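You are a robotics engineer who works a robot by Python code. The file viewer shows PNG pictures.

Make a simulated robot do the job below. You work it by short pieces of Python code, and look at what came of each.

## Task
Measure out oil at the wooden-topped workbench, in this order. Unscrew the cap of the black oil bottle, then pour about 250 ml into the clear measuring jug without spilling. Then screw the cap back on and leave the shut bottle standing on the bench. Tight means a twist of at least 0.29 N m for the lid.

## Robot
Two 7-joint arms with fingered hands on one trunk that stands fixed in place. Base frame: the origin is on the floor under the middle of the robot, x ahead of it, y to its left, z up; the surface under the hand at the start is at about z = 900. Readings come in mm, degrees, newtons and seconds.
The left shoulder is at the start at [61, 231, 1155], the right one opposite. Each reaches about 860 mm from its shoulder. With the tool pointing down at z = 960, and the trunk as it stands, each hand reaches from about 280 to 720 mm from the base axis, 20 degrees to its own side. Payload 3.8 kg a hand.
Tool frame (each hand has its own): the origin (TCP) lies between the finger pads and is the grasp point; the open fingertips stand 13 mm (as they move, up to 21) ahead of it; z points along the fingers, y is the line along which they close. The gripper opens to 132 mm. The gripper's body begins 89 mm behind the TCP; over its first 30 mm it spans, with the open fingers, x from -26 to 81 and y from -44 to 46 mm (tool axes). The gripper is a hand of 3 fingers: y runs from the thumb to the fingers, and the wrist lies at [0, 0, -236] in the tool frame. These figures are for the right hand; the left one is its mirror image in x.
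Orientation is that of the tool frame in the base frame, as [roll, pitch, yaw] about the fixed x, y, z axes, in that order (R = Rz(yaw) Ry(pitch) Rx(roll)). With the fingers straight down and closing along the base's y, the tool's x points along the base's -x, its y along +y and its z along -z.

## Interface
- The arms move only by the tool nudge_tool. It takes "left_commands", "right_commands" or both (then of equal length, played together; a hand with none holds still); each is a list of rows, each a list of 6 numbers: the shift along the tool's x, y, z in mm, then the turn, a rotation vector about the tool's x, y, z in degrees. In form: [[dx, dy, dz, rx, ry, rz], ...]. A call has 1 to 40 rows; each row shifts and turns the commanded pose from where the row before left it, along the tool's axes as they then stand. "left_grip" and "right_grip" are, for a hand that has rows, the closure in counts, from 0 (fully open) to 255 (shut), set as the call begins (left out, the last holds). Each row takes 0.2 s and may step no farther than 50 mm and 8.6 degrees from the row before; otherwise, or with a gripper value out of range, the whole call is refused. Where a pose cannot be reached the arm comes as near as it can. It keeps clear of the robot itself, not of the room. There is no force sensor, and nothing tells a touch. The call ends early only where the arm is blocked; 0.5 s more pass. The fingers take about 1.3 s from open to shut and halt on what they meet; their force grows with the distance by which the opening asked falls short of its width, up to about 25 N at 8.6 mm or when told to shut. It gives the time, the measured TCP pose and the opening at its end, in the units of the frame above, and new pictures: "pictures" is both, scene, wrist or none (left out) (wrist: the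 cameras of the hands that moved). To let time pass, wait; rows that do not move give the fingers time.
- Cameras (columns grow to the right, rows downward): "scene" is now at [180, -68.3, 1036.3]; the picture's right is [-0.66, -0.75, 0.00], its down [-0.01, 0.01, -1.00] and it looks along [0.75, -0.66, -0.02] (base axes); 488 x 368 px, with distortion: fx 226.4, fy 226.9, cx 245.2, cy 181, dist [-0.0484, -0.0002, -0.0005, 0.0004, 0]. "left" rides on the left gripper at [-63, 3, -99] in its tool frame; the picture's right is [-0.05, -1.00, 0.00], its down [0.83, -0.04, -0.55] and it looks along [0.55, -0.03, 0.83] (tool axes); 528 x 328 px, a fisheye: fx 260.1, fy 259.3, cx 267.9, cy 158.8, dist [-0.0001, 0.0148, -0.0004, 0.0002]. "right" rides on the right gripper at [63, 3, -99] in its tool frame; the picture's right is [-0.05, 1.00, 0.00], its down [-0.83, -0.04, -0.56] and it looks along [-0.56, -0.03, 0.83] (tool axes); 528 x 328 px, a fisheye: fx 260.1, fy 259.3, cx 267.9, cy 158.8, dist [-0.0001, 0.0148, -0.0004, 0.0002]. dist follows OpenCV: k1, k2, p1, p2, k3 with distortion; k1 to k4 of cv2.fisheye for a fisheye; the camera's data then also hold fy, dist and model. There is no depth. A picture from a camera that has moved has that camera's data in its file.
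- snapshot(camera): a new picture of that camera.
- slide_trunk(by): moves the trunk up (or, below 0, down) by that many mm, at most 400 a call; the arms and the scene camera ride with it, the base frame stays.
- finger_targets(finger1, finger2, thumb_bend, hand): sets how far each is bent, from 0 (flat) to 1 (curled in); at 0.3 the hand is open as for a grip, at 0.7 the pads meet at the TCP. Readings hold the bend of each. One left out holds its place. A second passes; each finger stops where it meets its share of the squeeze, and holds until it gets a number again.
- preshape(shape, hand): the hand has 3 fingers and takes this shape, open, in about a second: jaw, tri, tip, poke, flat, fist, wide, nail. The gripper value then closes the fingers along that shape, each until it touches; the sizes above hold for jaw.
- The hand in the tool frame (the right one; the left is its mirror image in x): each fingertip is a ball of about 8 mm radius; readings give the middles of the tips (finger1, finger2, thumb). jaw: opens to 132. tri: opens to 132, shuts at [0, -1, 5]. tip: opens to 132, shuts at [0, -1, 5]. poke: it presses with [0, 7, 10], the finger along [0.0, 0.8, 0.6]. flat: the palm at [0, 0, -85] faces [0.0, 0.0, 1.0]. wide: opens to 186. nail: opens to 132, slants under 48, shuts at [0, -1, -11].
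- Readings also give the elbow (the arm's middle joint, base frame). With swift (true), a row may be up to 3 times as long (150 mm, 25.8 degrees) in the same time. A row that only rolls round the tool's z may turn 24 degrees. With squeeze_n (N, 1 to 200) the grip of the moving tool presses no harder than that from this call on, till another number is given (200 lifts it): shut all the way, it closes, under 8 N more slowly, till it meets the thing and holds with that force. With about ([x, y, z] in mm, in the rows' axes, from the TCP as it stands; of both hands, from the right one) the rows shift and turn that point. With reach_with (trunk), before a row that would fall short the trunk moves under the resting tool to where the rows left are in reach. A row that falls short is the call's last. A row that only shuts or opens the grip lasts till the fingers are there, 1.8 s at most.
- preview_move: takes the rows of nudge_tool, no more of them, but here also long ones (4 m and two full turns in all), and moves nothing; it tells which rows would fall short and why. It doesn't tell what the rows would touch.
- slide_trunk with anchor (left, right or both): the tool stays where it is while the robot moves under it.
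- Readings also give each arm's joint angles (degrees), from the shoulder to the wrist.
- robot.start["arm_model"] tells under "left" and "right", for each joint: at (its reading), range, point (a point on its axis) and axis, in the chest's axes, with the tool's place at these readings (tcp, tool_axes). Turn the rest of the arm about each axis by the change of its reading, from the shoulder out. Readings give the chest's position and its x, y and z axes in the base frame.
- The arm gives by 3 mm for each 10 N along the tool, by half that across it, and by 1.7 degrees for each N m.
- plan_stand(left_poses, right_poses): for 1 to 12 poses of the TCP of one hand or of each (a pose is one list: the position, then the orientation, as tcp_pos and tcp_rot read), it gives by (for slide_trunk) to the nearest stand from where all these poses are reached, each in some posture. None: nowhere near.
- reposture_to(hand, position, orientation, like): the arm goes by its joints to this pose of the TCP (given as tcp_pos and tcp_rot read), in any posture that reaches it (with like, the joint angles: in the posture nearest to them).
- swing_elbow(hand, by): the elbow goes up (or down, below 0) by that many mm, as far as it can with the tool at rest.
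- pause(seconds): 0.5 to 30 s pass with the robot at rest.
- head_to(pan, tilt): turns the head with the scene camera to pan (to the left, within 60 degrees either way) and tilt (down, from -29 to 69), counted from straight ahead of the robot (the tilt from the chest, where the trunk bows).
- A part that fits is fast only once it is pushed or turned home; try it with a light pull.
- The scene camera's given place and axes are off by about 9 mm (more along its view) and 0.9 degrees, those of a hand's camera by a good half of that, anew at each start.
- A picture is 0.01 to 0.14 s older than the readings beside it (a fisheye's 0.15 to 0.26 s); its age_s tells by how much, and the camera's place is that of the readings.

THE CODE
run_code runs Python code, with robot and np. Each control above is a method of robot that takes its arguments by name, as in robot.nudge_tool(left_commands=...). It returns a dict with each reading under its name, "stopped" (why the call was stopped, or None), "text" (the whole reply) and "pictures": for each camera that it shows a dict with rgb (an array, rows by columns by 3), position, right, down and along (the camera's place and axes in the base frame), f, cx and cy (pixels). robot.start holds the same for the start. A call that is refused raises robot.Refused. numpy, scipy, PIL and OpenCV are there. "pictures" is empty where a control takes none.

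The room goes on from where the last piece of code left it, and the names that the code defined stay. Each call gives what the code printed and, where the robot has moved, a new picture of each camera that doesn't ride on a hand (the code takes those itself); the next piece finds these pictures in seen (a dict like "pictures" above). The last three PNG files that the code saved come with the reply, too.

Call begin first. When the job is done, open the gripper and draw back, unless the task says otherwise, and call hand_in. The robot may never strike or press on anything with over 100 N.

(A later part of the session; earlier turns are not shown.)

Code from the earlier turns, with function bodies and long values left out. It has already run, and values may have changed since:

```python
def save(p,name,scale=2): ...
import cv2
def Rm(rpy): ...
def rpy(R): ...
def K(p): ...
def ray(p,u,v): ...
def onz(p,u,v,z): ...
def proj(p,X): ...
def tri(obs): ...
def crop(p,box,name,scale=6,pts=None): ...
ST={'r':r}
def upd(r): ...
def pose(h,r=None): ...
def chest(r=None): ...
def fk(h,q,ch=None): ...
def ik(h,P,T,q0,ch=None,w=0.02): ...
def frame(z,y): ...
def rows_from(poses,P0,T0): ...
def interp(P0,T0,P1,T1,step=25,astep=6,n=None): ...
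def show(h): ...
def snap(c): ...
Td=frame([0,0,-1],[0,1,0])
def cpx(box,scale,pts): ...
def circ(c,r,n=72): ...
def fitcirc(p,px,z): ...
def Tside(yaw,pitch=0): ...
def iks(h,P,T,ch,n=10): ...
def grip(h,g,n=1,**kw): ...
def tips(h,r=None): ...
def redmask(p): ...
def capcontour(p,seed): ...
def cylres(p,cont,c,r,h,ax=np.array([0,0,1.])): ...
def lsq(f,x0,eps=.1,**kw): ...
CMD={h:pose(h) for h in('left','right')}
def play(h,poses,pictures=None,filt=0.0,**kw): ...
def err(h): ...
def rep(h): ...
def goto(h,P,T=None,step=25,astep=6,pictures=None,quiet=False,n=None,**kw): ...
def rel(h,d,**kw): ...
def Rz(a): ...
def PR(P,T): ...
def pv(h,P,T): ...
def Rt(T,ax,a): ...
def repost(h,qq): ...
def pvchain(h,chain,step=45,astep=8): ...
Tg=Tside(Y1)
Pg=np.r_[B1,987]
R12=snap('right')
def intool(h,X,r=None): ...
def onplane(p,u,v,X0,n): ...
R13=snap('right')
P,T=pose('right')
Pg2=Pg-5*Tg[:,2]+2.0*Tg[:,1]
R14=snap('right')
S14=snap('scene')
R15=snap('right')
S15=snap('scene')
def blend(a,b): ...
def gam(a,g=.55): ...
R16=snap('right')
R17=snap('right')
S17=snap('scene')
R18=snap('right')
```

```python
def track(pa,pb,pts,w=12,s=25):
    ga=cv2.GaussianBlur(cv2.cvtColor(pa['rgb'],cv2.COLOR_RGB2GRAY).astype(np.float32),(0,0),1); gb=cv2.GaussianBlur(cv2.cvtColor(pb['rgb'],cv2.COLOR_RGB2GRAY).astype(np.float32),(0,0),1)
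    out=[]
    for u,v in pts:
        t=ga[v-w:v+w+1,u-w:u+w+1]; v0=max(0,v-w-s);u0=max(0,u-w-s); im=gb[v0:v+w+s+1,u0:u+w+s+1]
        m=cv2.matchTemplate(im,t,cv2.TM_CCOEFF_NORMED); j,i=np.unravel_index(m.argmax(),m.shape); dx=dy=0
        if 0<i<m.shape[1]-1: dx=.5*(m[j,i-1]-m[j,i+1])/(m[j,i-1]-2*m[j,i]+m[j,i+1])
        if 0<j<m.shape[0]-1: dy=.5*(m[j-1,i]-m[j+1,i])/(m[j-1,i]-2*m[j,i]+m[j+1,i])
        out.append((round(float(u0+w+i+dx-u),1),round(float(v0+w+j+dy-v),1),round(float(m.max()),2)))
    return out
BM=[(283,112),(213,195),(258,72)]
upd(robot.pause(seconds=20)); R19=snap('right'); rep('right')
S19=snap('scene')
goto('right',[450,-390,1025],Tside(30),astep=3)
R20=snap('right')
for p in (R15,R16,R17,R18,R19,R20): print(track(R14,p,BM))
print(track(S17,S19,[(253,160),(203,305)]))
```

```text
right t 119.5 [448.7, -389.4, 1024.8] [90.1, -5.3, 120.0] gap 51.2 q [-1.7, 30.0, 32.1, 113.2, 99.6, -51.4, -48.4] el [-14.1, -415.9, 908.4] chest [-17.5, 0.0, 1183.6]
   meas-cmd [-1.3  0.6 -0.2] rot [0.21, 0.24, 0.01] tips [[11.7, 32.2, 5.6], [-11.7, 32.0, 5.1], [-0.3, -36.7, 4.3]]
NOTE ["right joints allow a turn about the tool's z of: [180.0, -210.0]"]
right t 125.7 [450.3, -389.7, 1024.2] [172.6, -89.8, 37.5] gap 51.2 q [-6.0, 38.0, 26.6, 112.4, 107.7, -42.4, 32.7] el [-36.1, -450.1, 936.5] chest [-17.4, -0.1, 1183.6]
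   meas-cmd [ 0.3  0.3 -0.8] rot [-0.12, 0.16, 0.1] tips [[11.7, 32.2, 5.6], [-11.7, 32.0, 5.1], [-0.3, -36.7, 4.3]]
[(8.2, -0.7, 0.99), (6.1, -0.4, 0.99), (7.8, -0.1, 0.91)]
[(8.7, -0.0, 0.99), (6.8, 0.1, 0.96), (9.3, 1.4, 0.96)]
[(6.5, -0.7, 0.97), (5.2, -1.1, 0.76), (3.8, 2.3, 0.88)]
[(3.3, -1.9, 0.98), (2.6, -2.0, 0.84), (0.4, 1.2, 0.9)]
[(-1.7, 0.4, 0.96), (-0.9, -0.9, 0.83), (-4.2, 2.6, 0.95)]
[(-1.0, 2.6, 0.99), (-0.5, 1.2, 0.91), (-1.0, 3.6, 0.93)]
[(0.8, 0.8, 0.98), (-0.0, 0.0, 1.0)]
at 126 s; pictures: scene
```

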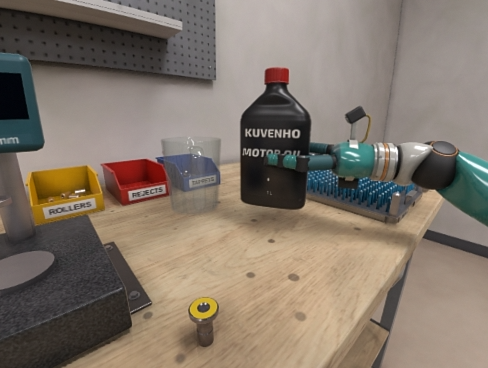

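```python
PW=np.array([331,-257,986.5])
goto('right',PW+[0,0,20],Tg,step=12,astep=3)
goto('right',PW,Tg,step=3)
R21=snap('right'); print(track(R14,R21,BM))
CMD['left']=(pose('left')[0],Td)
pvchain('left',[([320,-120,1280],Td),([335,-250,1180],Td)])
goto('left',[320,-120,1280],Td,left_grip=120)
goto('left',[335,-250,1175],Td,step=20)
L1=snap('left'); save(L1,'l.png',2)
```

```text
NOTE ["right joints allow a turn about the tool's z of: [180.0, -200.0]"]
right t 129.1 [331.5, -256.9, 1005.0] [-155.4, -89.9, 34.2] gap 51.2 q [-13.4, 33.4, 22.7, 122.5, 120.5, -62.7, 21.9] el [-76.7, -428.0, 930.7] chest [-17.7, 0.0, 1183.6]
   meas-cmd [ 0.5  0.1 -1.5] rot [-0.06, 0.08, -0.2] tips [[11.7, 32.2, 5.6], [-11.7, 32.0, 5.1], [-0.3, -36.7, 4.3]]
NOTE ["right joints allow a turn about the tool's z of: [190.0, -200.0]"]
right t 130.8 [329.9, -256.8, 987.0] [-171.2, -90.0, 50.0] gap 51.2 q [-13.8, 31.8, 21.6, 120.5, 120.2, -63.9, 18.7] el [-81.6, -423.8, 922.4] chest [-17.7, 0.0, 1183.7]
   meas-cmd [-1.1  0.2  0.5] rot [-0.0, 0.0, -0.2] tips [[11.7, 32.2, 5.6], [-11.7, 32.0, 5.1], [-0.3, -36.7, 4.3]]
[(-1.1, 0.5, 0.99), (-0.8, 0.1, 0.98), (-1.8, 3.3, 0.94)]
every row is in reach
left fingertips at the last pose, as now bent (base frame): [[347.0, -175.0, 1175.0], [323.0, -175.0, 1175.0], [335.0, -324.0, 1176.0]]
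NOTE ["left joints allow a turn about the tool's z of: [170.0, -210.0]"]
left t 132.6 [319.7, -118.8, 1279.8] [-179.9, -0.1, -180.0] gap 70.9 q [142.2, 23.1, -79.7, 66.1, -45.9, 101.2, -11.7] el [239.8, 160.8, 1437.3] chest [-17.8, 0.2, 1183.7]
   meas-cmd [-0.3  1.2 -0.2] rot [-0.1, 0.1, 0.0] tips [[-12.3, 42.1, 4.7], [12.1, 42.9, 5.4], [-0.2, -44.0, 4.0]]
NOTE ["left joints allow a turn about the tool's z of: [150.0, -200.0]"]
left t 135.0 [335.4, -250.0, 1173.6] [180.0, -0.1, 179.9] gap 70.2 q [138.7, -6.0, -82.9, 35.2, -51.4, 97.8, -18.3] el [220.3, 18.9, 1348.2] chest [-17.8, 0.2, 1183.6]
   meas-cmd [ 0.4  0.  -1.4] rot [0.0, 0.1, -0.1] tips [[-12.3, 42.1, 4.7], [12.1, 42.9, 5.4], [0.7, -44.4, 4.4]]
at 135 s; pictures: scene, l.png
```

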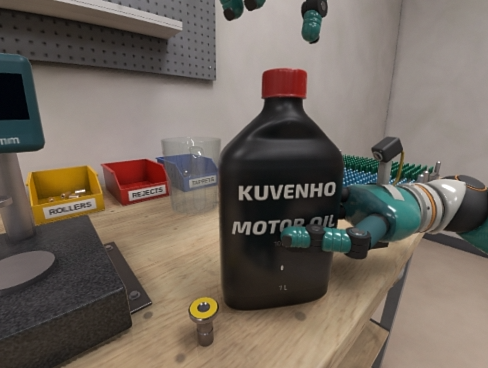

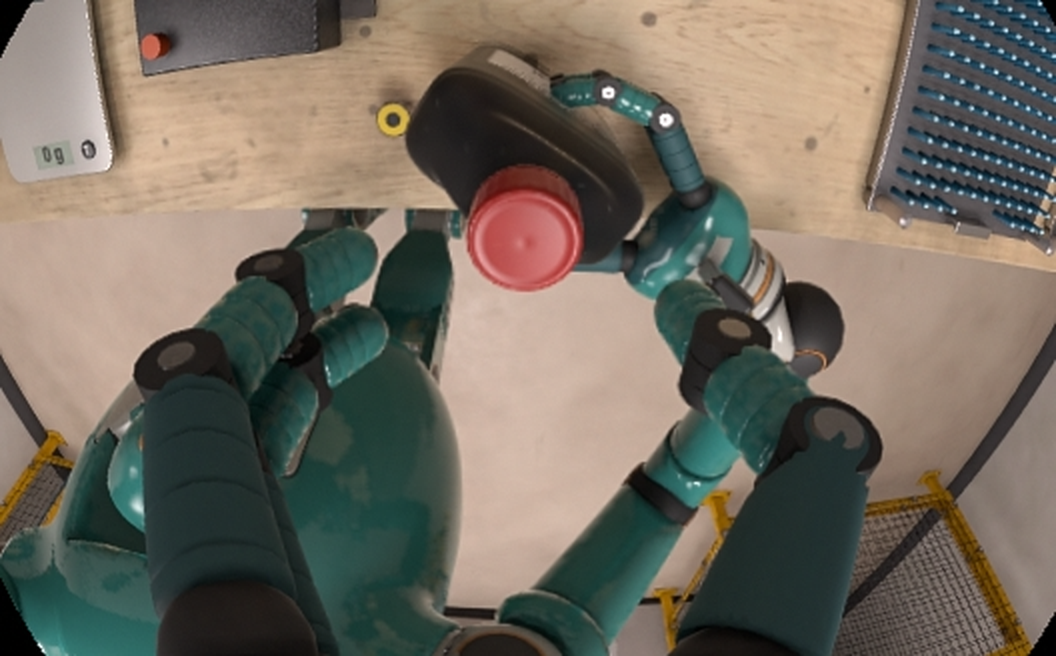

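```python
def TL(a): return Rt(Td,'z',a)   # a>0: clockwise seen from above
def roll_to(a0,a1,P0=None,P1=None,astep=8,c=np.zeros(3),**kw):
    # P0,P1: place of the tool point c
    P0=CMD['left'][0]+CMD['left'][1]@c if P0 is None else np.array(P0,float); P1=P0 if P1 is None else np.array(P1,float)
    n=int(max(1,np.ceil(abs(a1-a0)/astep)))
    ps=[]
    for i in range(1,n+1):
        T=TL(a0+(a1-a0)*i/n); ps.append((P0+(P1-P0)*i/n-T@c,T))
    return play('left',ps,**kw)
LV=[]
def lview():
    p=snap('left'); LV.append((p,pose('left'))); return p
lview()
rel('left',[0,0,-20],quiet=True)
a=0
for b in (-130,-40,50,140):
    roll_to(a,b); a=b; rep('left'); lview()
AL=140
save(np.vstack([np.hstack([LV[1][0]['rgb'],LV[2][0]['rgb']]),np.hstack([LV[3][0]['rgb'],LV[4][0]['rgb']])]),'l.png',1)
def adj(p,T,d):
    q=dict(p); q['position']=p['position']+T@d; return q
ob=[(p,pt[1],capcontour(p,proj(p,[335,-250,1120])[0])) for p,pt in LV]
o=lsq(lambda a:np.concatenate([cylres(adj(p,T,np.r_[a[3:5],0]),c,a[:3],18.3,24) for p,T,c in ob]),np.array([335,-250,1127.,0,0]),loss='soft_l1'); print(o.x,np.std(o.fun))
for p,T,c in ob:
    print(lsq(lambda a:cylres(adj(p,T,np.r_[o.x[3:5],0]),c,a[:3],18.3,24),o.x[:3].copy(),loss='soft_l1').x)
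```

```text
NOTE ["left joints allow a turn about the tool's z of: [160.0, -200.0]"]
NOTE ["left joints allow a turn about the tool's z of: [290.0, -70.0]"]
left t 139.3 [335.3, -247.6, 1154.1] [-179.8, 0.0, -49.9] gap 70.2 q [145.2, -4.6, -101.1, 41.0, -32.3, 89.2, 108.5] el [213.5, 24.6, 1370.5] chest [-17.2, 0.2, 1182.6]
   meas-cmd [ 0.3  2.4 -0.9] rot [0.13, -0.15, 0.1] tips [[-12.3, 42.1, 4.7], [12.1, 42.9, 5.4], [0.7, -44.4, 4.4]]
NOTE ["left joints allow a turn about the tool's z of: [200.0, -160.0]"]
left t 142.3 [334.1, -248.8, 1154.2] [180.0, -0.1, -140.1] gap 70.2 q [139.3, -4.5, -89.0, 40.7, -45.9, 92.5, 22.4] el [224.2, 28.4, 1357.3] chest [-18.1, -0.5, 1184.3]
   meas-cmd [-0.9  1.2 -0.8] rot [-0.06, 0.08, -0.1] tips [[-12.3, 42.1, 4.7], [12.1, 42.9, 5.4], [0.7, -44.4, 4.4]]
NOTE ["left joints allow a turn about the tool's z of: [110.0, -250.0]"]
left t 145.0 [335.0, -248.8, 1155.0] [-179.8, -0.1, 130.0] gap 70.2 q [134.8, -5.2, -78.2, 40.0, -57.9, 96.8, -65.0] el [235.3, 30.9, 1340.5] chest [-18.1, -0.5, 1184.3]
   meas-cmd [0.  1.2 0. ] rot [-0.05, 0.22, 0.0] tips [[-12.3, 42.1, 4.7], [12.1, 42.9, 5.4], [0.7, -44.4, 4.4]]
NOTE ["left joints allow a turn about the tool's z of: [20.0, -340.0]"]
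left t 147.7 [334.8, -249.2, 1154.6] [-179.9, 0.0, 40.1] gap 70.2 q [131.7, -6.3, -70.1, 39.8, -66.9, 100.0, -153.1] el [241.7, 28.0, 1328.3] chest [-18.0, -0.5, 1184.3]
   meas-cmd [-0.2  0.8 -0.4] rot [0.08, 0.06, 0.1] tips [[-12.3, 42.1, 4.7], [12.1, 42.9, 5.4], [0.7, -44.4, 4.4]]
[ 331.7 -252.5 1124.7   -4.1   -5.1] 3.402212068969837
[ 331.8 -251.9 1123.3]
[ 332.  -252.7 1126.1]
[ 329.7 -253.6 1119.7]
[ 331.2 -253.9 1126.3]
[ 331.  -253.3 1126.9]
at 148 s; pictures: scene, l.png
```

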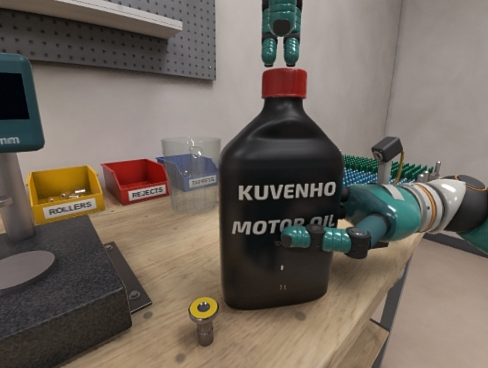

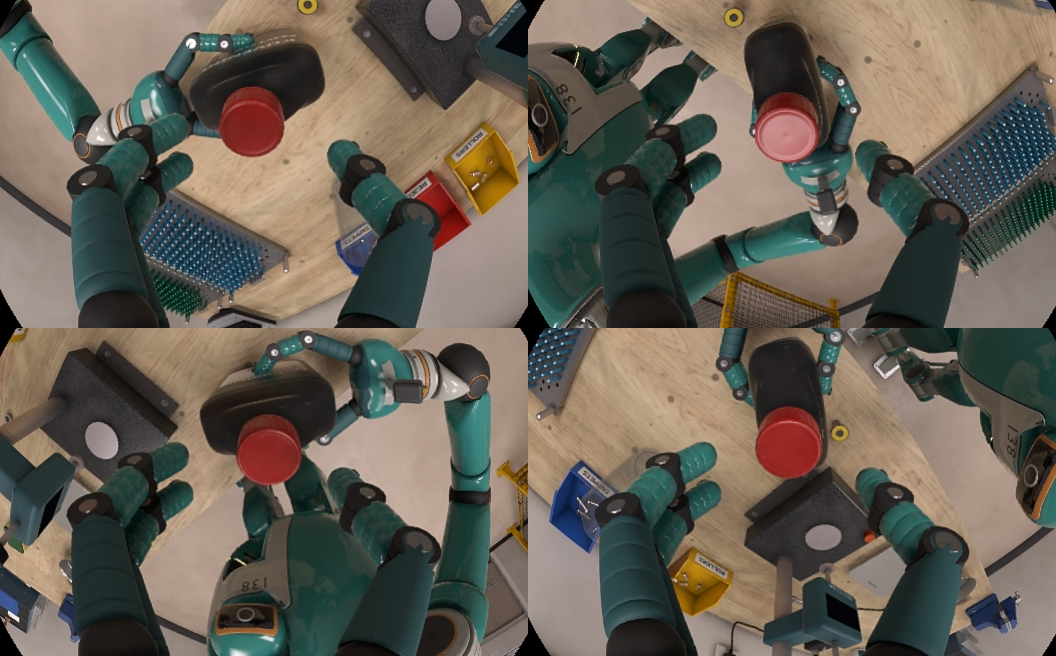

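```python
def redmask(p):
    a=p['rgb'].astype(float); R_,G_,B_=a[...,0],a[...,1],a[...,2]
    return ((R_>1.28*G_)&(R_-G_>30)&(G_-B_<0.25*(R_-G_)))
ob=[(p,pt[1],capcontour(p,proj(p,[335,-250,1120])[0])) for p,pt in LV]
o=lsq(lambda a:np.concatenate([cylres(adj(p,T,np.r_[a[3:5],0]),c,a[:3],18.5,24) for p,T,c in ob]),np.array([335,-250,1127.,0,0]),loss='soft_l1'); print(o.x,np.std(o.fun))
LOFF=np.r_[o.x[3:5],0]; CAP=o.x[:3].copy()
for p,T,c in ob:
    print(lsq(lambda a:cylres(adj(p,T,LOFF),c,a[:3],18.5,24),o.x[:3].copy(),loss='soft_l1').x)
CT=np.array([0,1.,0])
CW=np.array([CAP[0],CAP[1]-1,1118.5])
goto('left',CW+[0,0,25]-TL(AL)@CT,TL(AL),step=6,quiet=True)
goto('left',CW-TL(AL)@CT,TL(AL),step=6)
L2=snap('left'); save(L2,'l.png',2)
r=upd(robot.head_to(pan=-48,tilt=0)); S20=r['pictures']['scene']; crop(S20,(190,110,330,240),'c1.png',7,pts=tips('left'))
```

```text
[ 331.7 -252.5 1126.6   -3.3   -5.1] 1.1578963321442053
[ 332.4 -251.8 1127.1]
[ 332.5 -253.4 1126. ]
[ 331.4 -252.3 1125.1]
[ 331.  -253.5 1127.4]
[ 331.6 -252.8 1127. ]
NOTE ["left joints allow a turn about the tool's z of: [20.0, -340.0]"]
NOTE ["left joints allow a turn about the tool's z of: [20.0, -340.0]"]
left t 149.9 [331.4, -252.4, 1117.9] [-179.8, 0.0, 40.3] gap 70.2 q [129.4, -5.4, -73.9, 46.4, -65.8, 94.9, -149.5] el [253.4, 34.1, 1319.3] chest [-16.4, -0.4, 1183.5]
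   meas-cmd [ 0.3  0.4 -0.6] rot [0.15, 0.13, 0.3] tips [[-12.3, 42.1, 4.7], [12.1, 42.9, 5.4], [0.7, -44.4, 4.4]]
at 151 s; pictures: scene, l.png, c1.png
```

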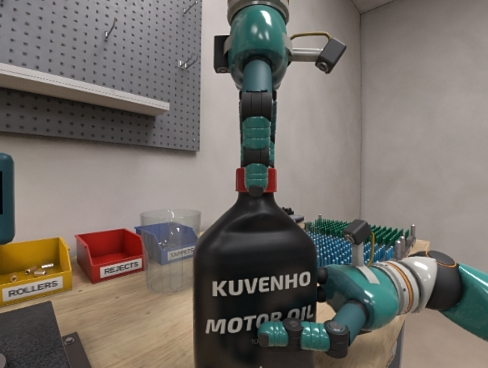

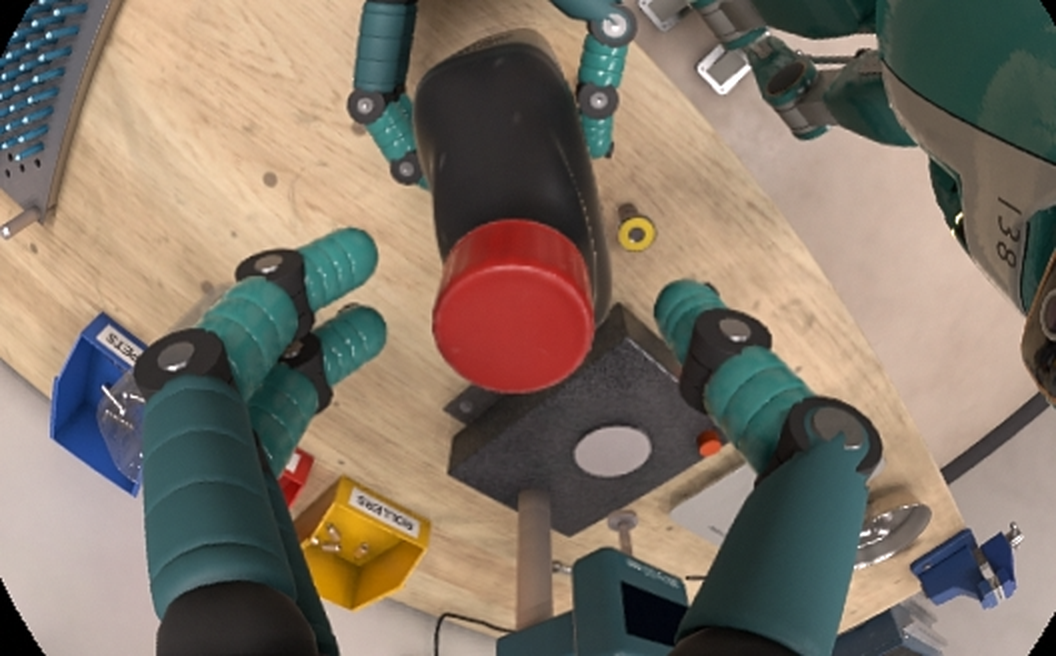

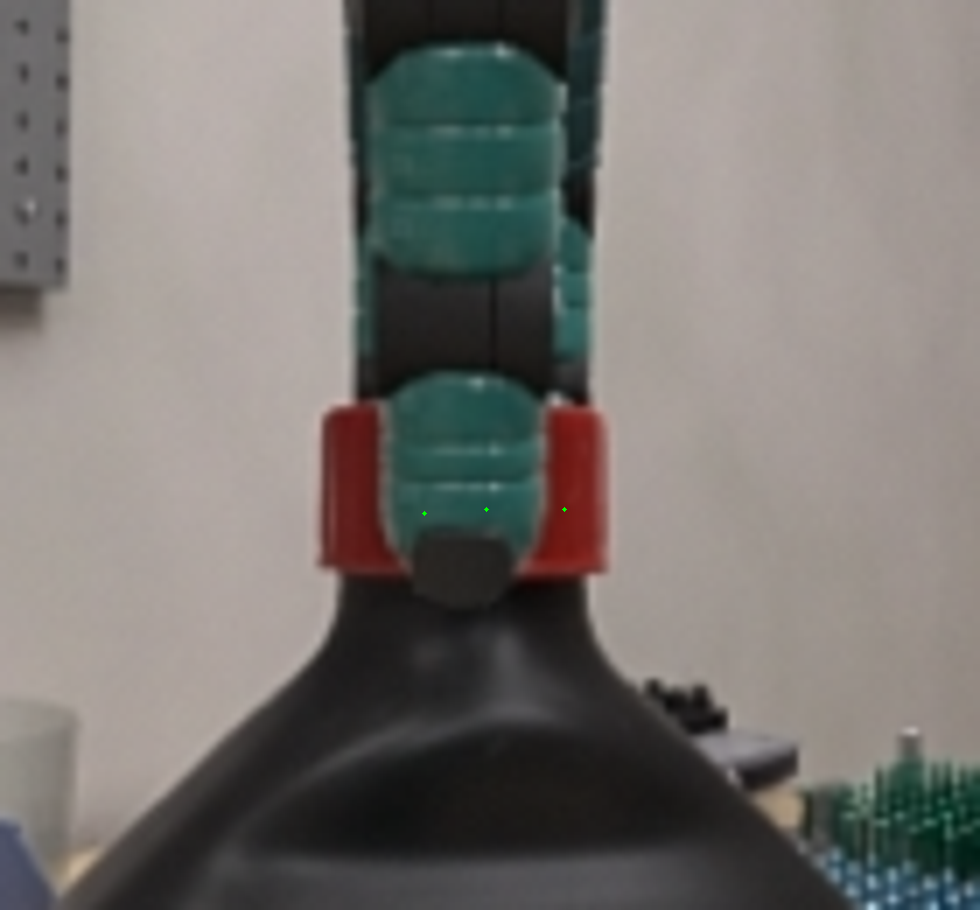

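```python
rel('left',[0,0,1.5],quiet=True); CW[2]+=1.5
grip('left',165)
grip('left',255,squeeze_n=200); rep('left'); rep('right')
def capview(p,box=(205,100,310,205),sc=5):
    a=p['rgb'][box[1]:box[3],box[0]:box[2]].astype(np.float32); g=a[...,1]+a[...,2]+a[...,0]*.5
    g=cv2.GaussianBlur(g,(0,0),.7); hp=g-cv2.GaussianBlur(g,(0,0),4)
    im=np.clip(128+hp*7,0,255).astype(np.uint8)
    return np.vstack([cv2.resize(a.astype(np.uint8),None,fx=sc,fy=sc,interpolation=cv2.INTER_CUBIC),np.dstack([cv2.resize(im,None,fx=sc,fy=sc,interpolation=cv2.INTER_CUBIC)]*3)])
U=[(AL,snap('left'),snap('scene'),snap('right'))]
for b in (132,116):
    roll_to(AL,b,c=CT,astep=2); AL=b; rep('left'); rep('right'); U.append((AL,snap('left'),snap('scene'),snap('right'))); print(track(U[0][3],U[-1][3],BM))
save(np.hstack([capview(u[1]) for u in U]),'c1.png',1)
save(np.hstack([u[2]['rgb'][110:368,180:340] for u in U]),'c2.png',3)
```

```text
NOTE ["left joints allow a turn about the tool's z of: [20.0, -340.0]"]
left grip 165 gap 46.4 bend [0.56, 0.56, 0.56] tips [[-12.2, 30.7, 4.7], [11.8, 31.7, 3.9], [0.6, -31.3, 4.1]] [332.0, -252.4, 1118.8] [-179.8, 0.0, 40.3]
left grip 255 gap 31.9 bend [0.61, 0.6, 0.61] tips [[-12.2, 23.6, 5.4], [12.3, 23.9, 4.6], [0.3, -24.3, 4.4]] [332.0, -252.2, 1118.6] [-179.8, -0.1, 40.2]
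left t 154.1 [332.0, -252.2, 1118.6] [-179.8, -0.1, 40.2] gap 31.9 q [129.5, -5.3, -73.8, 46.4, -65.8, 95.0, -149.7] el [254.3, 34.4, 1321.7] chest [-16.4, -0.4, 1183.6]
   meas-cmd [ 0.9  0.6 -1.4] rot [0.22, 0.05, 0.2] tips [[-12.2, 23.6, 5.4], [12.3, 23.9, 4.6], [0.3, -24.3, 4.4]]
right t 154.1 [330.0, -257.0, 987.0] [-119.2, -89.8, -1.9] gap 51.4 q [-13.7, 31.9, 21.8, 120.7, 120.4, -63.9, 18.9] el [-80.7, -423.8, 922.4] chest [-16.4, -0.4, 1183.6]
   meas-cmd [-1.   0.   0.5] rot [0.01, 0.2, -0.1] tips [[12.0, 33.6, 5.3], [-11.6, 32.9, 4.5], [0.3, -35.1, 3.6]]
NOTE ["left joints allow a turn about the tool's z of: [30.0, -340.0]"]
left t 155.4 [330.4, -253.3, 1119.7] [179.9, -0.1, 47.3] gap 31.3 q [129.8, -5.3, -74.3, 46.3, -65.3, 94.7, -142.6] el [254.3, 33.4, 1318.7] chest [-16.5, -0.5, 1183.5]
   meas-cmd [-0.6 -0.5 -0.3] rot [0.01, -0.14, -0.7] tips [[-12.2, 23.6, 5.4], [12.7, 25.9, 4.9], [0.3, -24.3, 4.4]]
right t 155.4 [329.5, -257.0, 987.0] [-124.0, -89.8, 3.5] gap 51.5 q [-13.5, 32.1, 21.8, 120.4, 120.7, -64.4, 18.8] el [-83.8, -420.8, 925.9] chest [-16.5, -0.5, 1183.5]
   meas-cmd [-1.5  0.   0.5] rot [-0.01, 0.2, 0.5] tips [[12.0, 33.6, 5.3], [-11.6, 32.9, 4.5], [0.3, -35.1, 3.6]]
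[(11.3, -0.6, 0.99), (7.3, 0.9, 0.96), (11.9, -2.0, 0.8)]
NOTE ["left joints allow a turn about the tool's z of: [40.0, -320.0]"]
left t 157.3 [330.5, -251.8, 1119.3] [179.7, -0.1, 63.1] gap 30.9 q [130.3, -4.9, -75.4, 46.8, -64.1, 93.9, -126.9] el [253.4, 36.2, 1321.2] chest [-16.5, -0.4, 1183.6]
   meas-cmd [-0.3  1.3 -0.7] rot [-0.04, -0.31, -0.9] tips [[-11.5, 21.2, 4.8], [12.7, 25.9, 4.9], [0.3, -24.3, 4.4]]
right t 157.3 [329.8, -256.2, 988.0] [-146.8, -89.9, 26.9] gap 51.5 q [-13.1, 32.4, 21.7, 120.1, 120.9, -64.8, 18.7] el [-78.3, -422.9, 922.7] chest [-16.5, -0.4, 1183.6]
   meas-cmd [-1.2  0.8  1.5] rot [-0.04, 0.09, 1.1] tips [[11.7, 34.5, 5.8], [-12.1, 34.2, 5.2], [-0.3, -34.2, 3.4]]
[(16.7, -4.2, 0.99), (11.8, -0.5, 0.94), (18.8, -5.1, 0.72)]
at 157 s; pictures: scene, c1.png, c2.png
```

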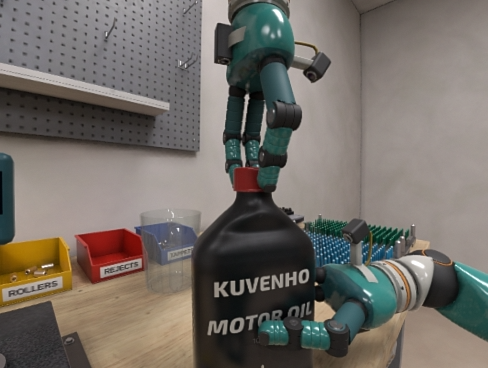

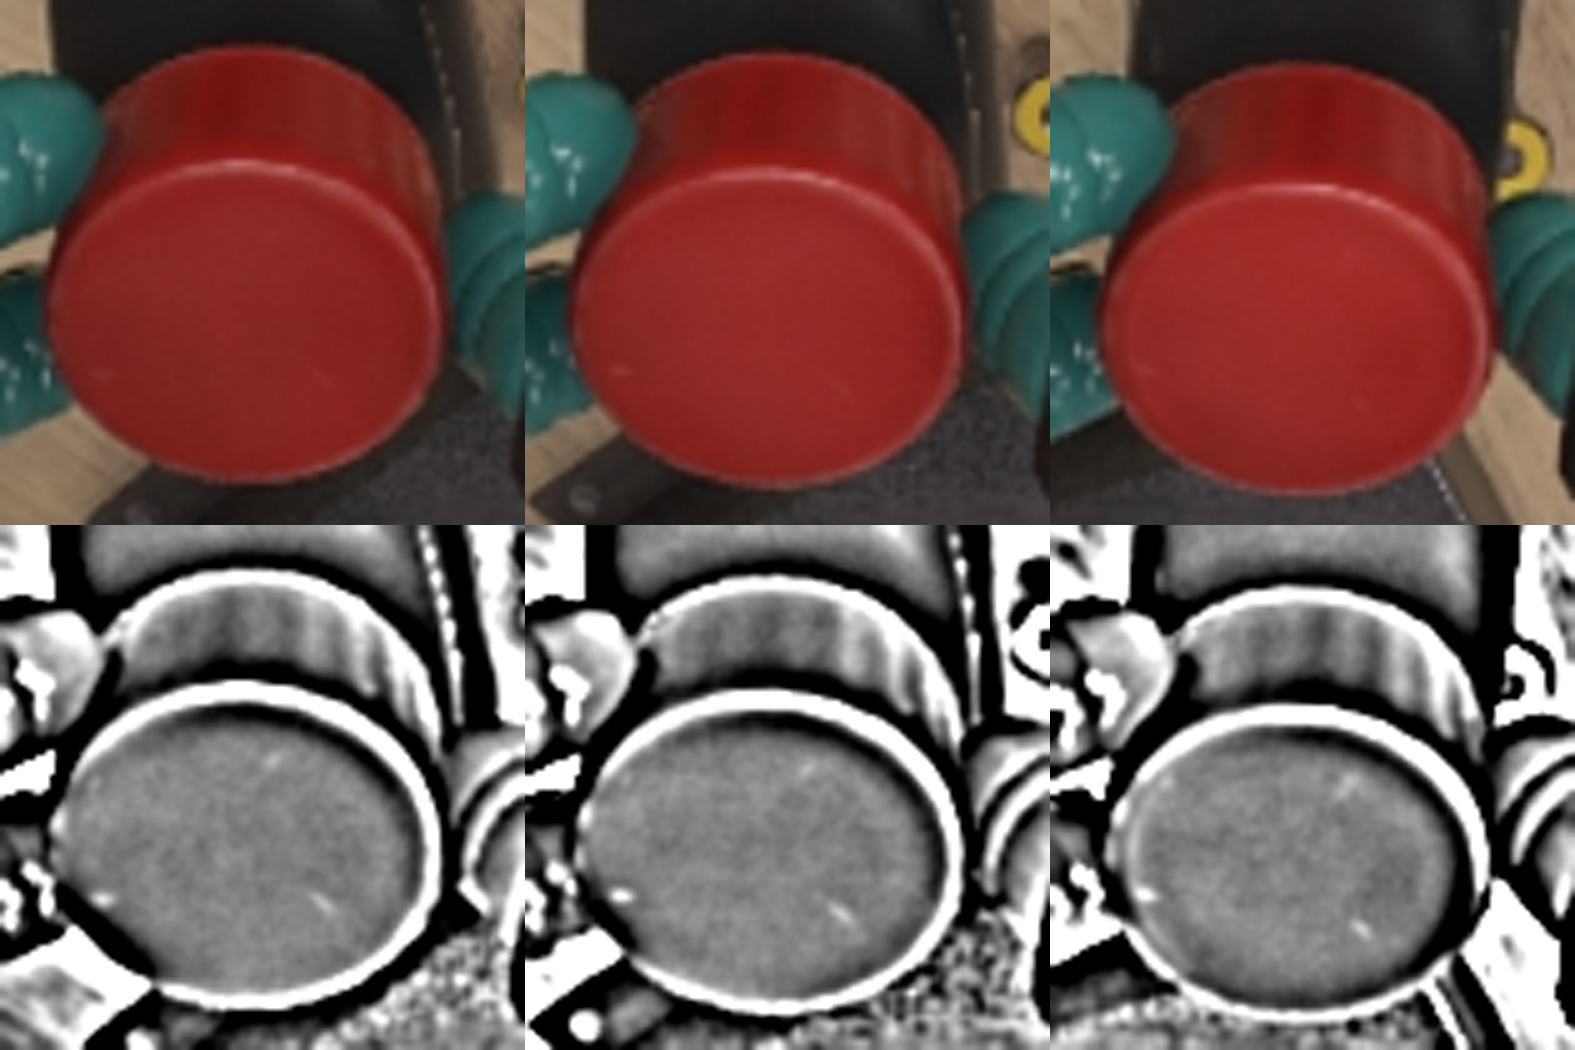

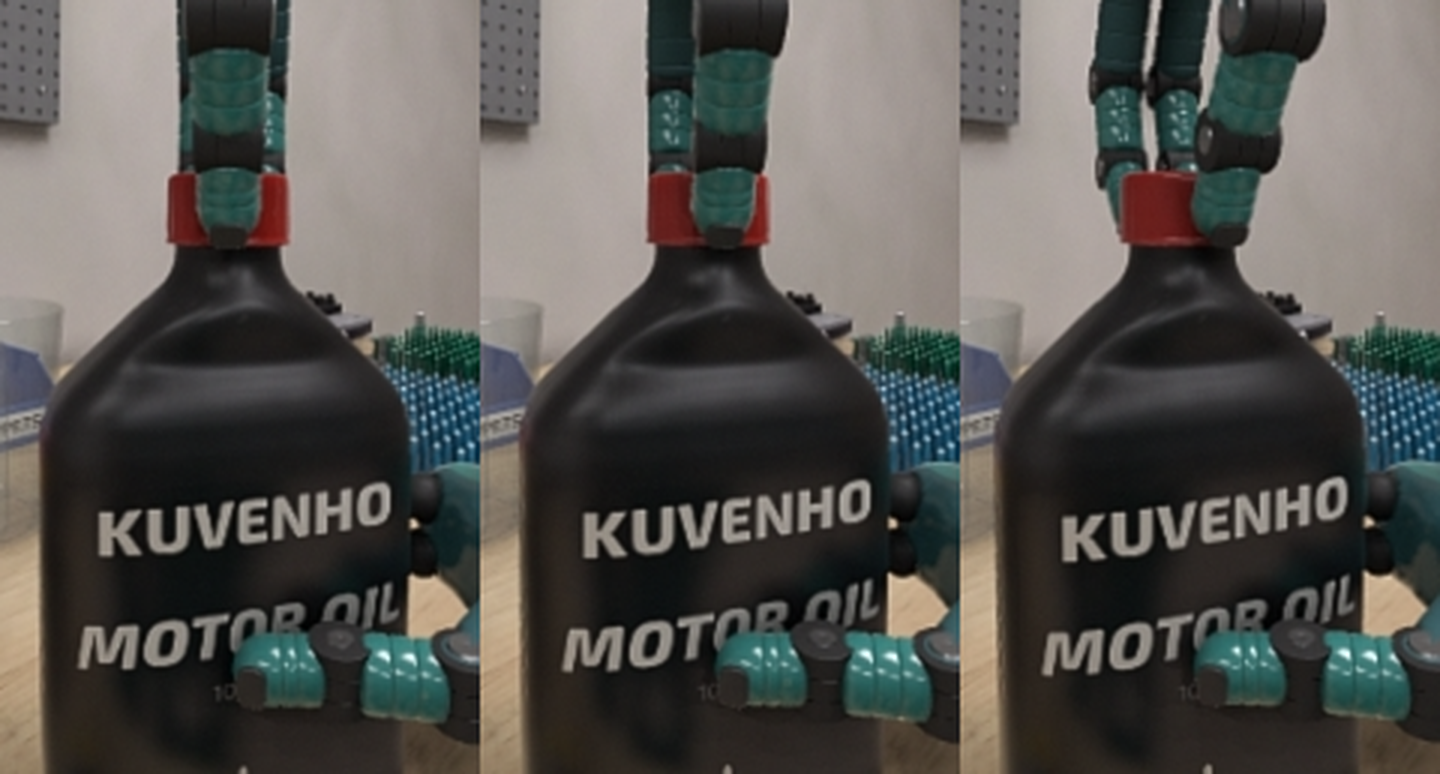

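```python
def tq():
    el,al=err('left'); er,ar=err('right')
    print('AL',AL,'t',ST['r']['time_s'],'L',el,np.round(al,2).tolist(),'R',er,np.round(ar,2).tolist(),'gap',ST['r']['left_finger_gap'],ST['r']['right_finger_gap'])
import io,contextlib
def quiet(f,*a,**k):
    b=io.StringIO()
    with contextlib.redirect_stdout(b): r=f(*a,**k)
    t=[l for l in b.getvalue().split('\n') if l and not (l.startswith('NOTE') and 'allow a turn' in l and l.count(', \"')+l.count(\
", '")==0)]
    if t: print('\n'.join(t))
    return r
PITCH=3.0
def zc_of(a): return CW+[0,0,PITCH*(140-a)/360]
for b in (100,84,60):
    quiet(roll_to,AL,b,None,zc_of(b),c=CT,astep=3); AL=b; tq(); U.append((AL,snap('left'),snap('scene'),snap('right'))); print(track(U[0][3],U[-1][3],BM))
save(np.hstack([capview(u[1]) for u in U[-3:]]),'c1.png',1)
save(np.hstack([u[2]['rgb'][110:368,180:340] for u in U[-3:]]),'c2.png',3)
```

```text
AL 100 t 159.0 L [ 0.2  1.6 -0.8] [0.21, 0.06, 0.1] R [-1.4  1.2  1.5] [-0.02, 0.1, 0.3] gap 31.1 51.2
[(10.1, -4.9, 0.99), (6.7, -2.2, 0.97), (-18.7, 5.3, 0.74)]
AL 84 t 160.5 L [ 1.8  2.  -0.1] [-0.09, -0.11, -0.1] R [-1.3  1.1  1.6] [-0.09, 0.05, 0.3] gap 31.0 51.2
[(7.9, -6.4, 0.99), (5.7, -2.8, 0.97), (-18.3, 5.1, 0.83)]
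AL 60 t 162.5 L [ 1.1  0.1 -0.2] [0.0, -0.0, -0.0] R [-1.5  0.9  1.4] [-0.1, -0.01, 0.3] gap 31.0 51.1
[(6.8, -4.7, 0.99), (5.0, -1.9, 0.98), (6.3, -2.5, 0.89)]
at 162 s; pictures: scene, c1.png, c2.png
```

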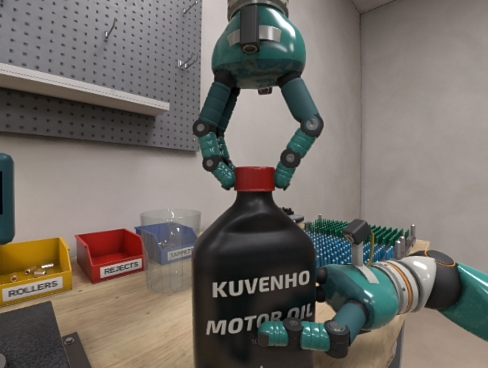

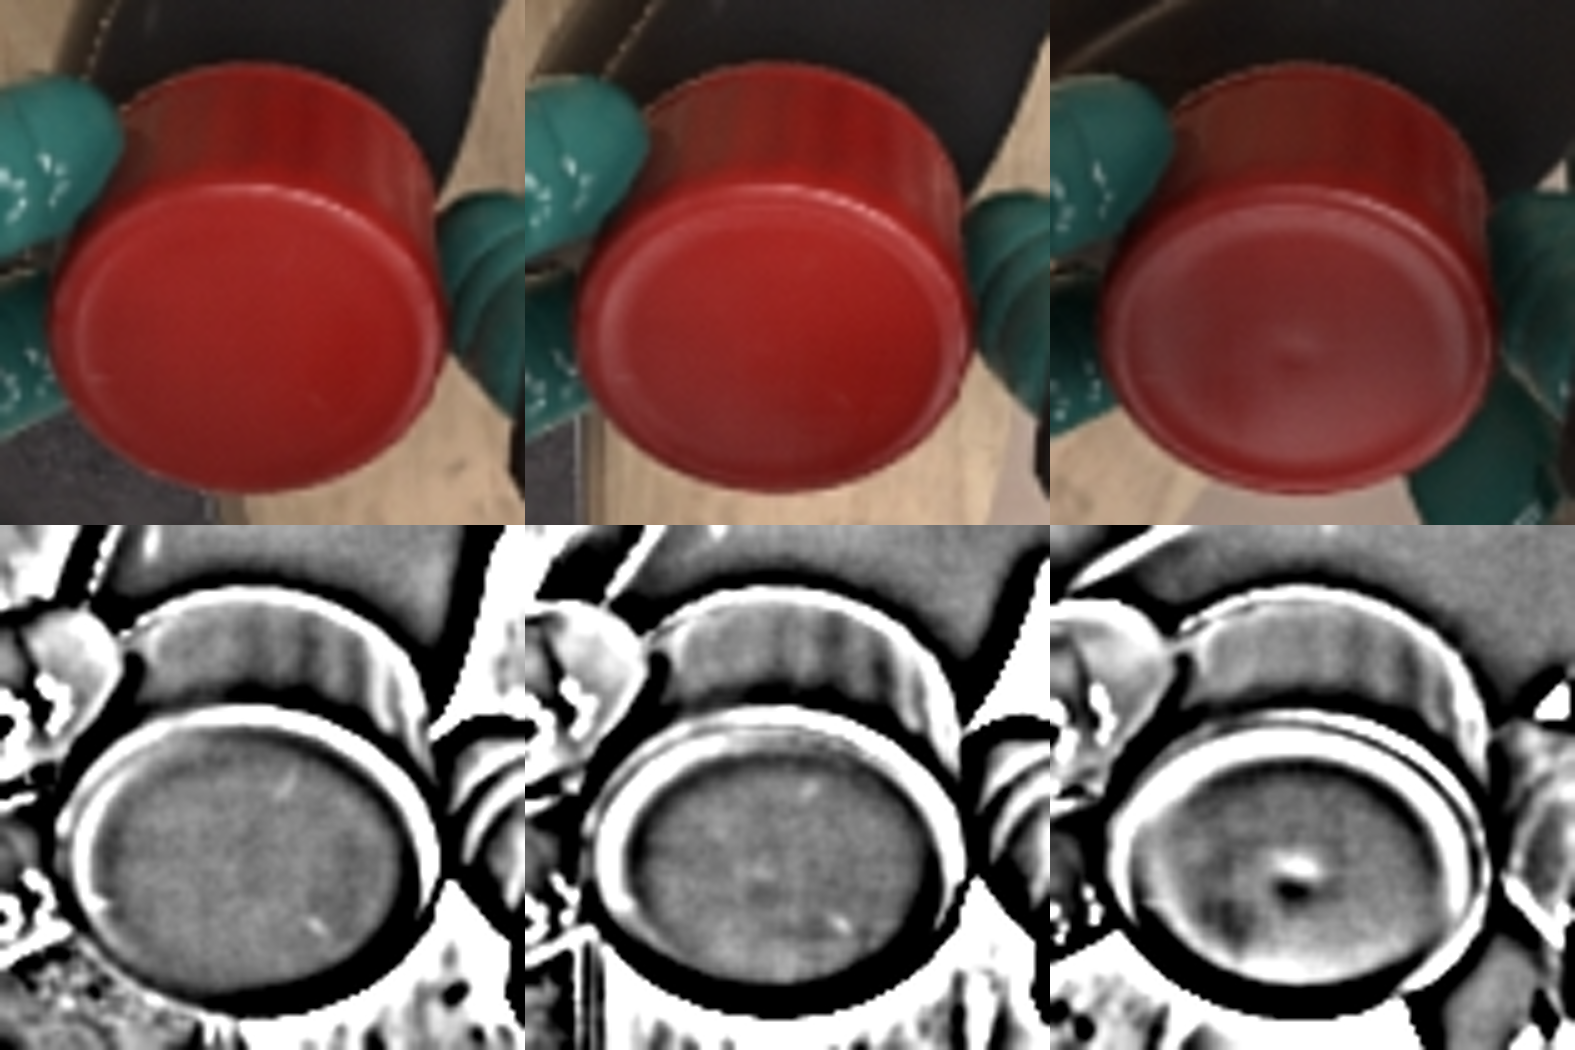

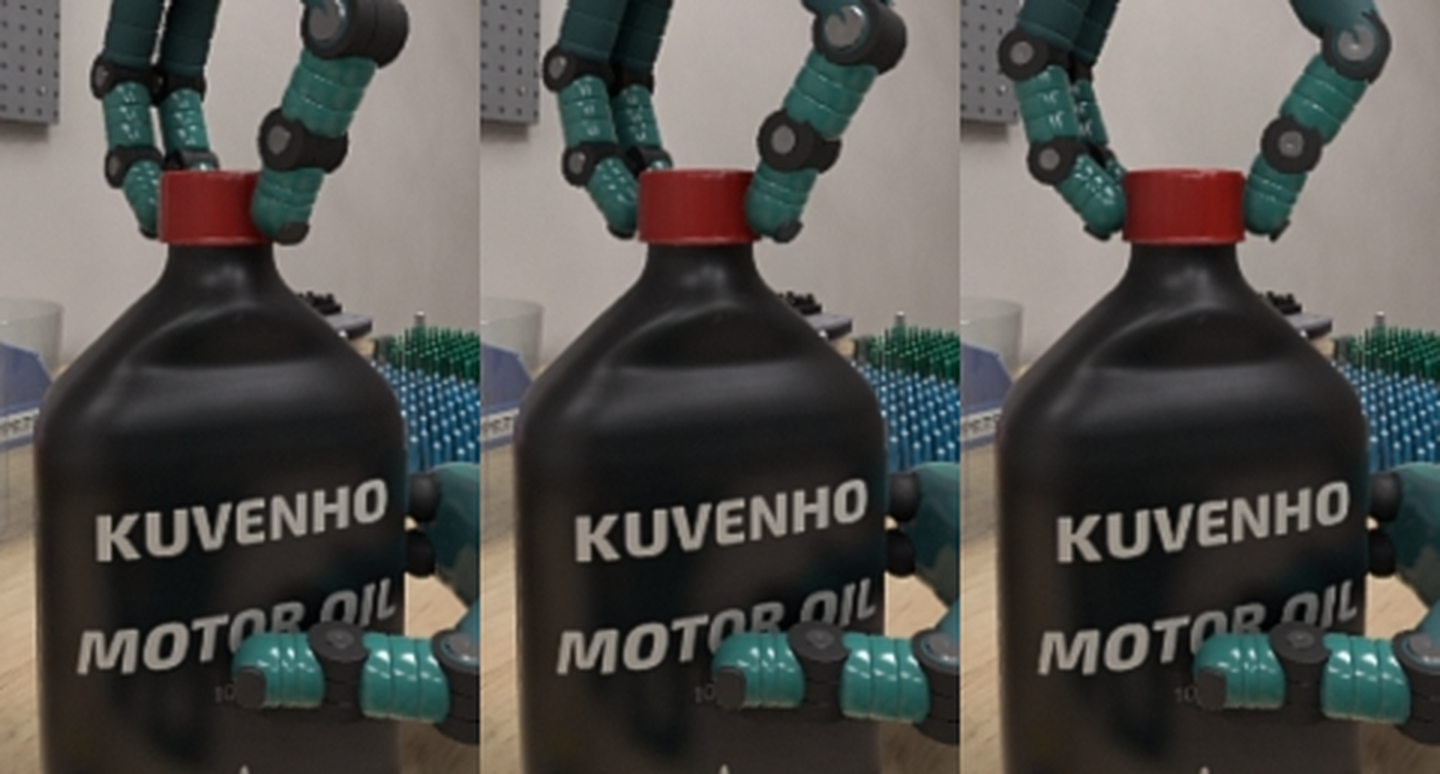

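```python
for b in (0,-60,-120,-180):
    quiet(roll_to,AL,b,None,zc_of(b),c=CT,astep=6); AL=b; tq(); U.append((AL,snap('left'),snap('scene'),snap('right'))); print(track(U[0][3],U[-1][3],BM[:2]),'label',track(U[0][2],U[-1][2],[(235,287)],w=10,s=8))
save(np.hstack([capview(u[1],sc=3) for u in U[-4:]]),'c1.png',1)
save(np.hstack([u[2]['rgb'][140:240,220:295] for u in [U[0]]+U[-4:]]),'c2.png',4)
```

```text
AL 0 t 164.8 L [ 2.1  0.7 -1.6] [0.1, 0.0, 0.4] R [-1.6  1.   1.3] [-0.17, -0.1, 0.2] gap 31.5 51.1
[(3.1, 0.6, 0.99), (3.5, 1.3, 0.98)] label [(1.7, 0.1, 0.98)]
AL -60 t 167.3 L [-1.1  2.1 -0.4] [0.12, -0.19, 0.3] R [-0.2 -1.6  1.6] [-0.0, 0.0, 0.2] gap 31.8 51.1
[(3.3, 2.2, 0.99), (2.7, 1.7, 0.99)] label [(2.0, -2.3, 0.99)]
AL -120 t 169.6 L [1.6 3.4 0.1] [0.09, 0.05, 0.5] R [ 0.1 -0.1 -0.1] [0.07, 0.29, 0.1] gap 31.8 51.1
[(4.9, 0.8, 1.0), (3.2, 1.0, 0.98)] label [(0.4, -2.7, 0.97)]
AL -180 t 172.0 L [ 1.6  0.9 -0.6] [0.2, 0.1, 0.4] R [ 0.1  0.1 -0.1] [0.08, 0.39, -0.1] gap 31.8 51.2
[(4.6, -1.0, 0.99), (2.9, -0.6, 0.99)] label [(-0.5, -2.7, 0.96)]
at 172 s; pictures: scene, c1.png, c2.png
```

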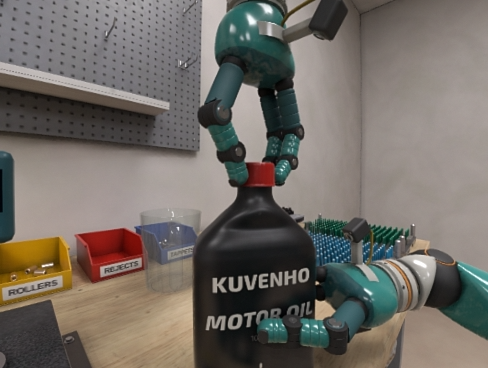

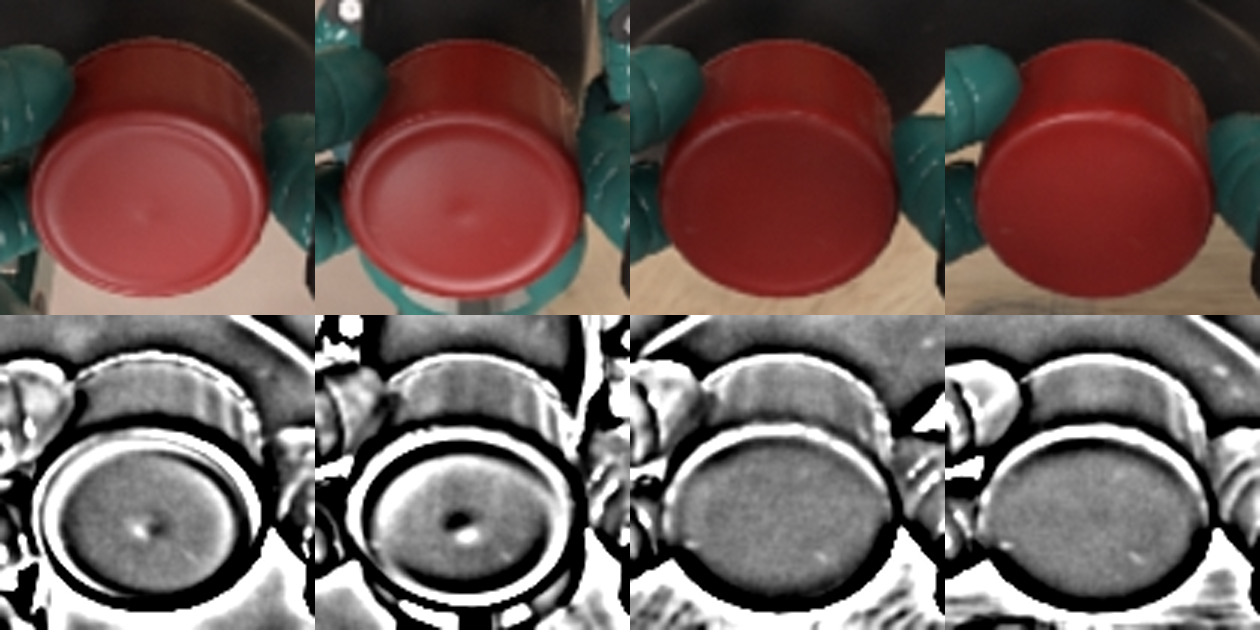

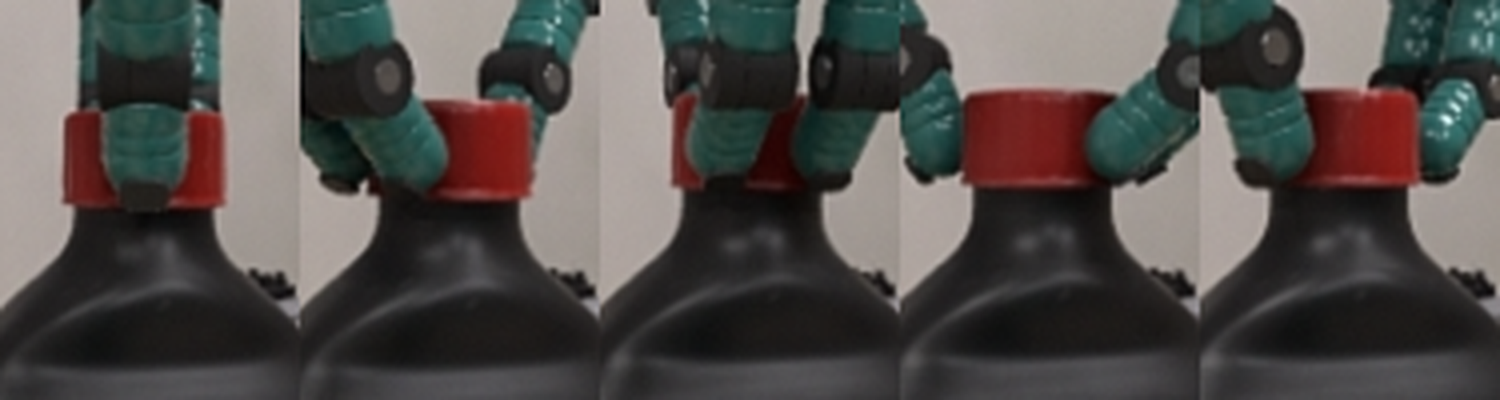

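```python
Sa=snap('scene'); La=snap('left')
quiet(rel,'left',[0,0,4],step=1,quiet=True) if False else quiet(lambda: rel('left',[0,0,4],step=1,quiet=True)); tq()
Sb=snap('scene'); Lb=snap('left')
print('label',track(Sa,Sb,[(235,287)],w=10,s=8),'bin',track(Sa,Sb,[(110,270)],w=10,s=8),'cap',track(Sa,Sb,[(265,170)],w=10,s=8))
save(np.hstack([p['rgb'][130:240,215:300] for p in (Sa,Sb)]),'c2.png',7)
```

```text
AL -180 t 173.2 L [-0.3  0.7 -2.5] [0.1, 0.1, 0.1] R [-0.1  0.4 -0.1] [0.05, 0.3, -0.0] gap 31.3 51.2
label [(-0.2, 0.4, 0.99)] bin [(0.0, -0.1, 1.0)] cap [(-0.4, -2.8, 0.99)]
at 173 s; pictures: scene, c2.png
```

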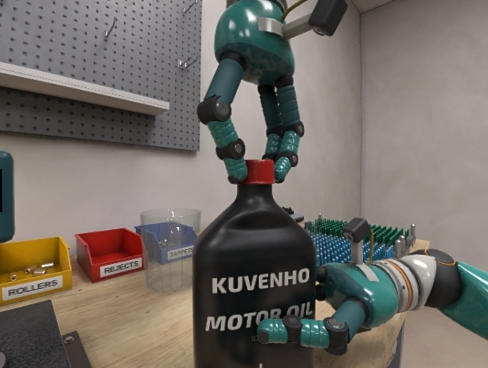

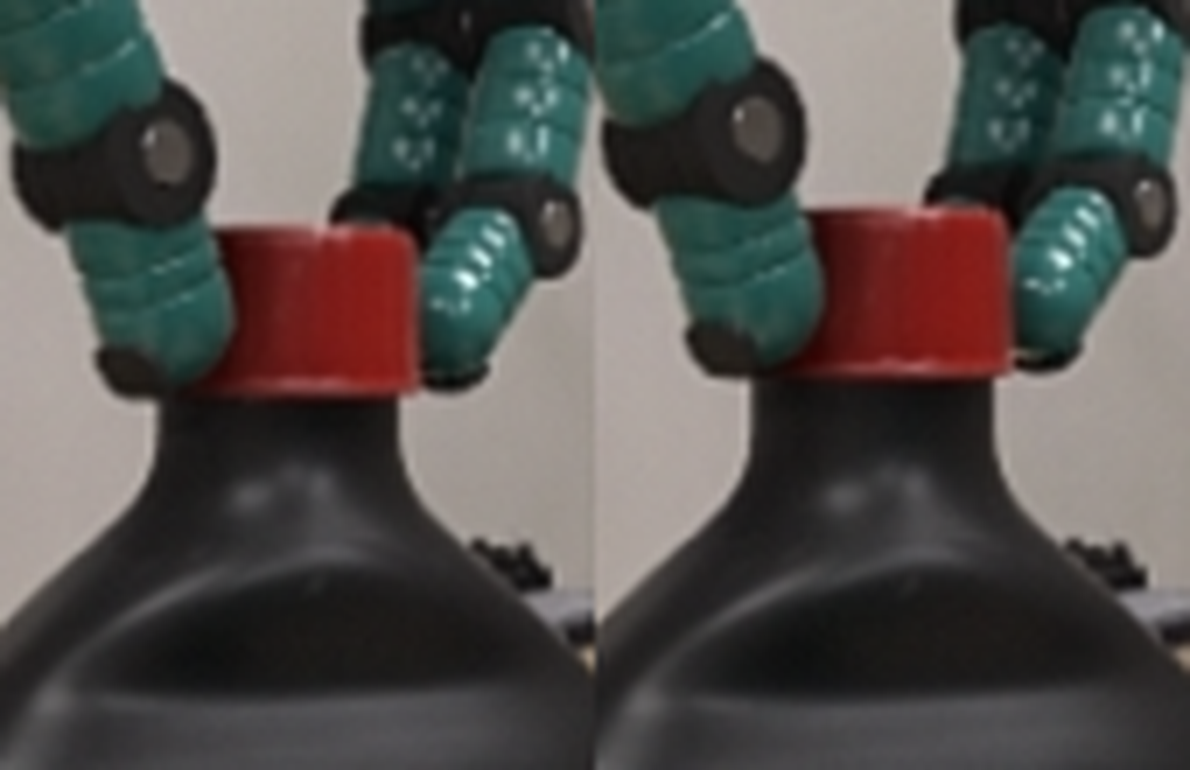

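```python
def qrel(h,d,**k): return quiet(lambda: rel(h,d,quiet=True,**k))
OFF=[]
for d in (6,10,15):
    qrel('left',[0,0,d],step=2); tq(); OFF.append((CMD['left'],snap('scene'),snap('left'),ST['r'])); print('label',track(Sa,OFF[-1][1],[(235,287)],w=10,s=8))
RREF=snap('right'); CMDR_CAP=CMD['right']
save(np.hstack([o[1]['rgb'][100:240,215:300] for o in OFF]),'c2.png',6)
save(OFF[-1][2],'l.png',2)
```

```text
AL -180 t 174.2 L [ 1.5 -0.7 -0.6] [0.1, 0.2, 0.1] R [ 0.1  0.4 -0.1] [0.08, 0.29, 0.0] gap 31.2 51.2
label [(-0.3, 0.2, 0.99)]
AL -180 t 175.6 L [-0.1 -0.3 -0.6] [0.1, 0.1, 0.1] R [-1.4 -0.1  0.8] [-0.0, 0.0, -0.1] gap 30.8 51.1
label [(0.7, 1.7, 0.98)]
AL -180 t 177.5 L [1.1 0.6 0. ] [0.1, 0.1, 0.1] R [-1.3 -0.2  0.8] [-0.0, 0.0, 0.1] gap 30.8 51.1
label [(0.6, 1.7, 0.98)]
at 178 s; pictures: scene, c2.png, l.png
```

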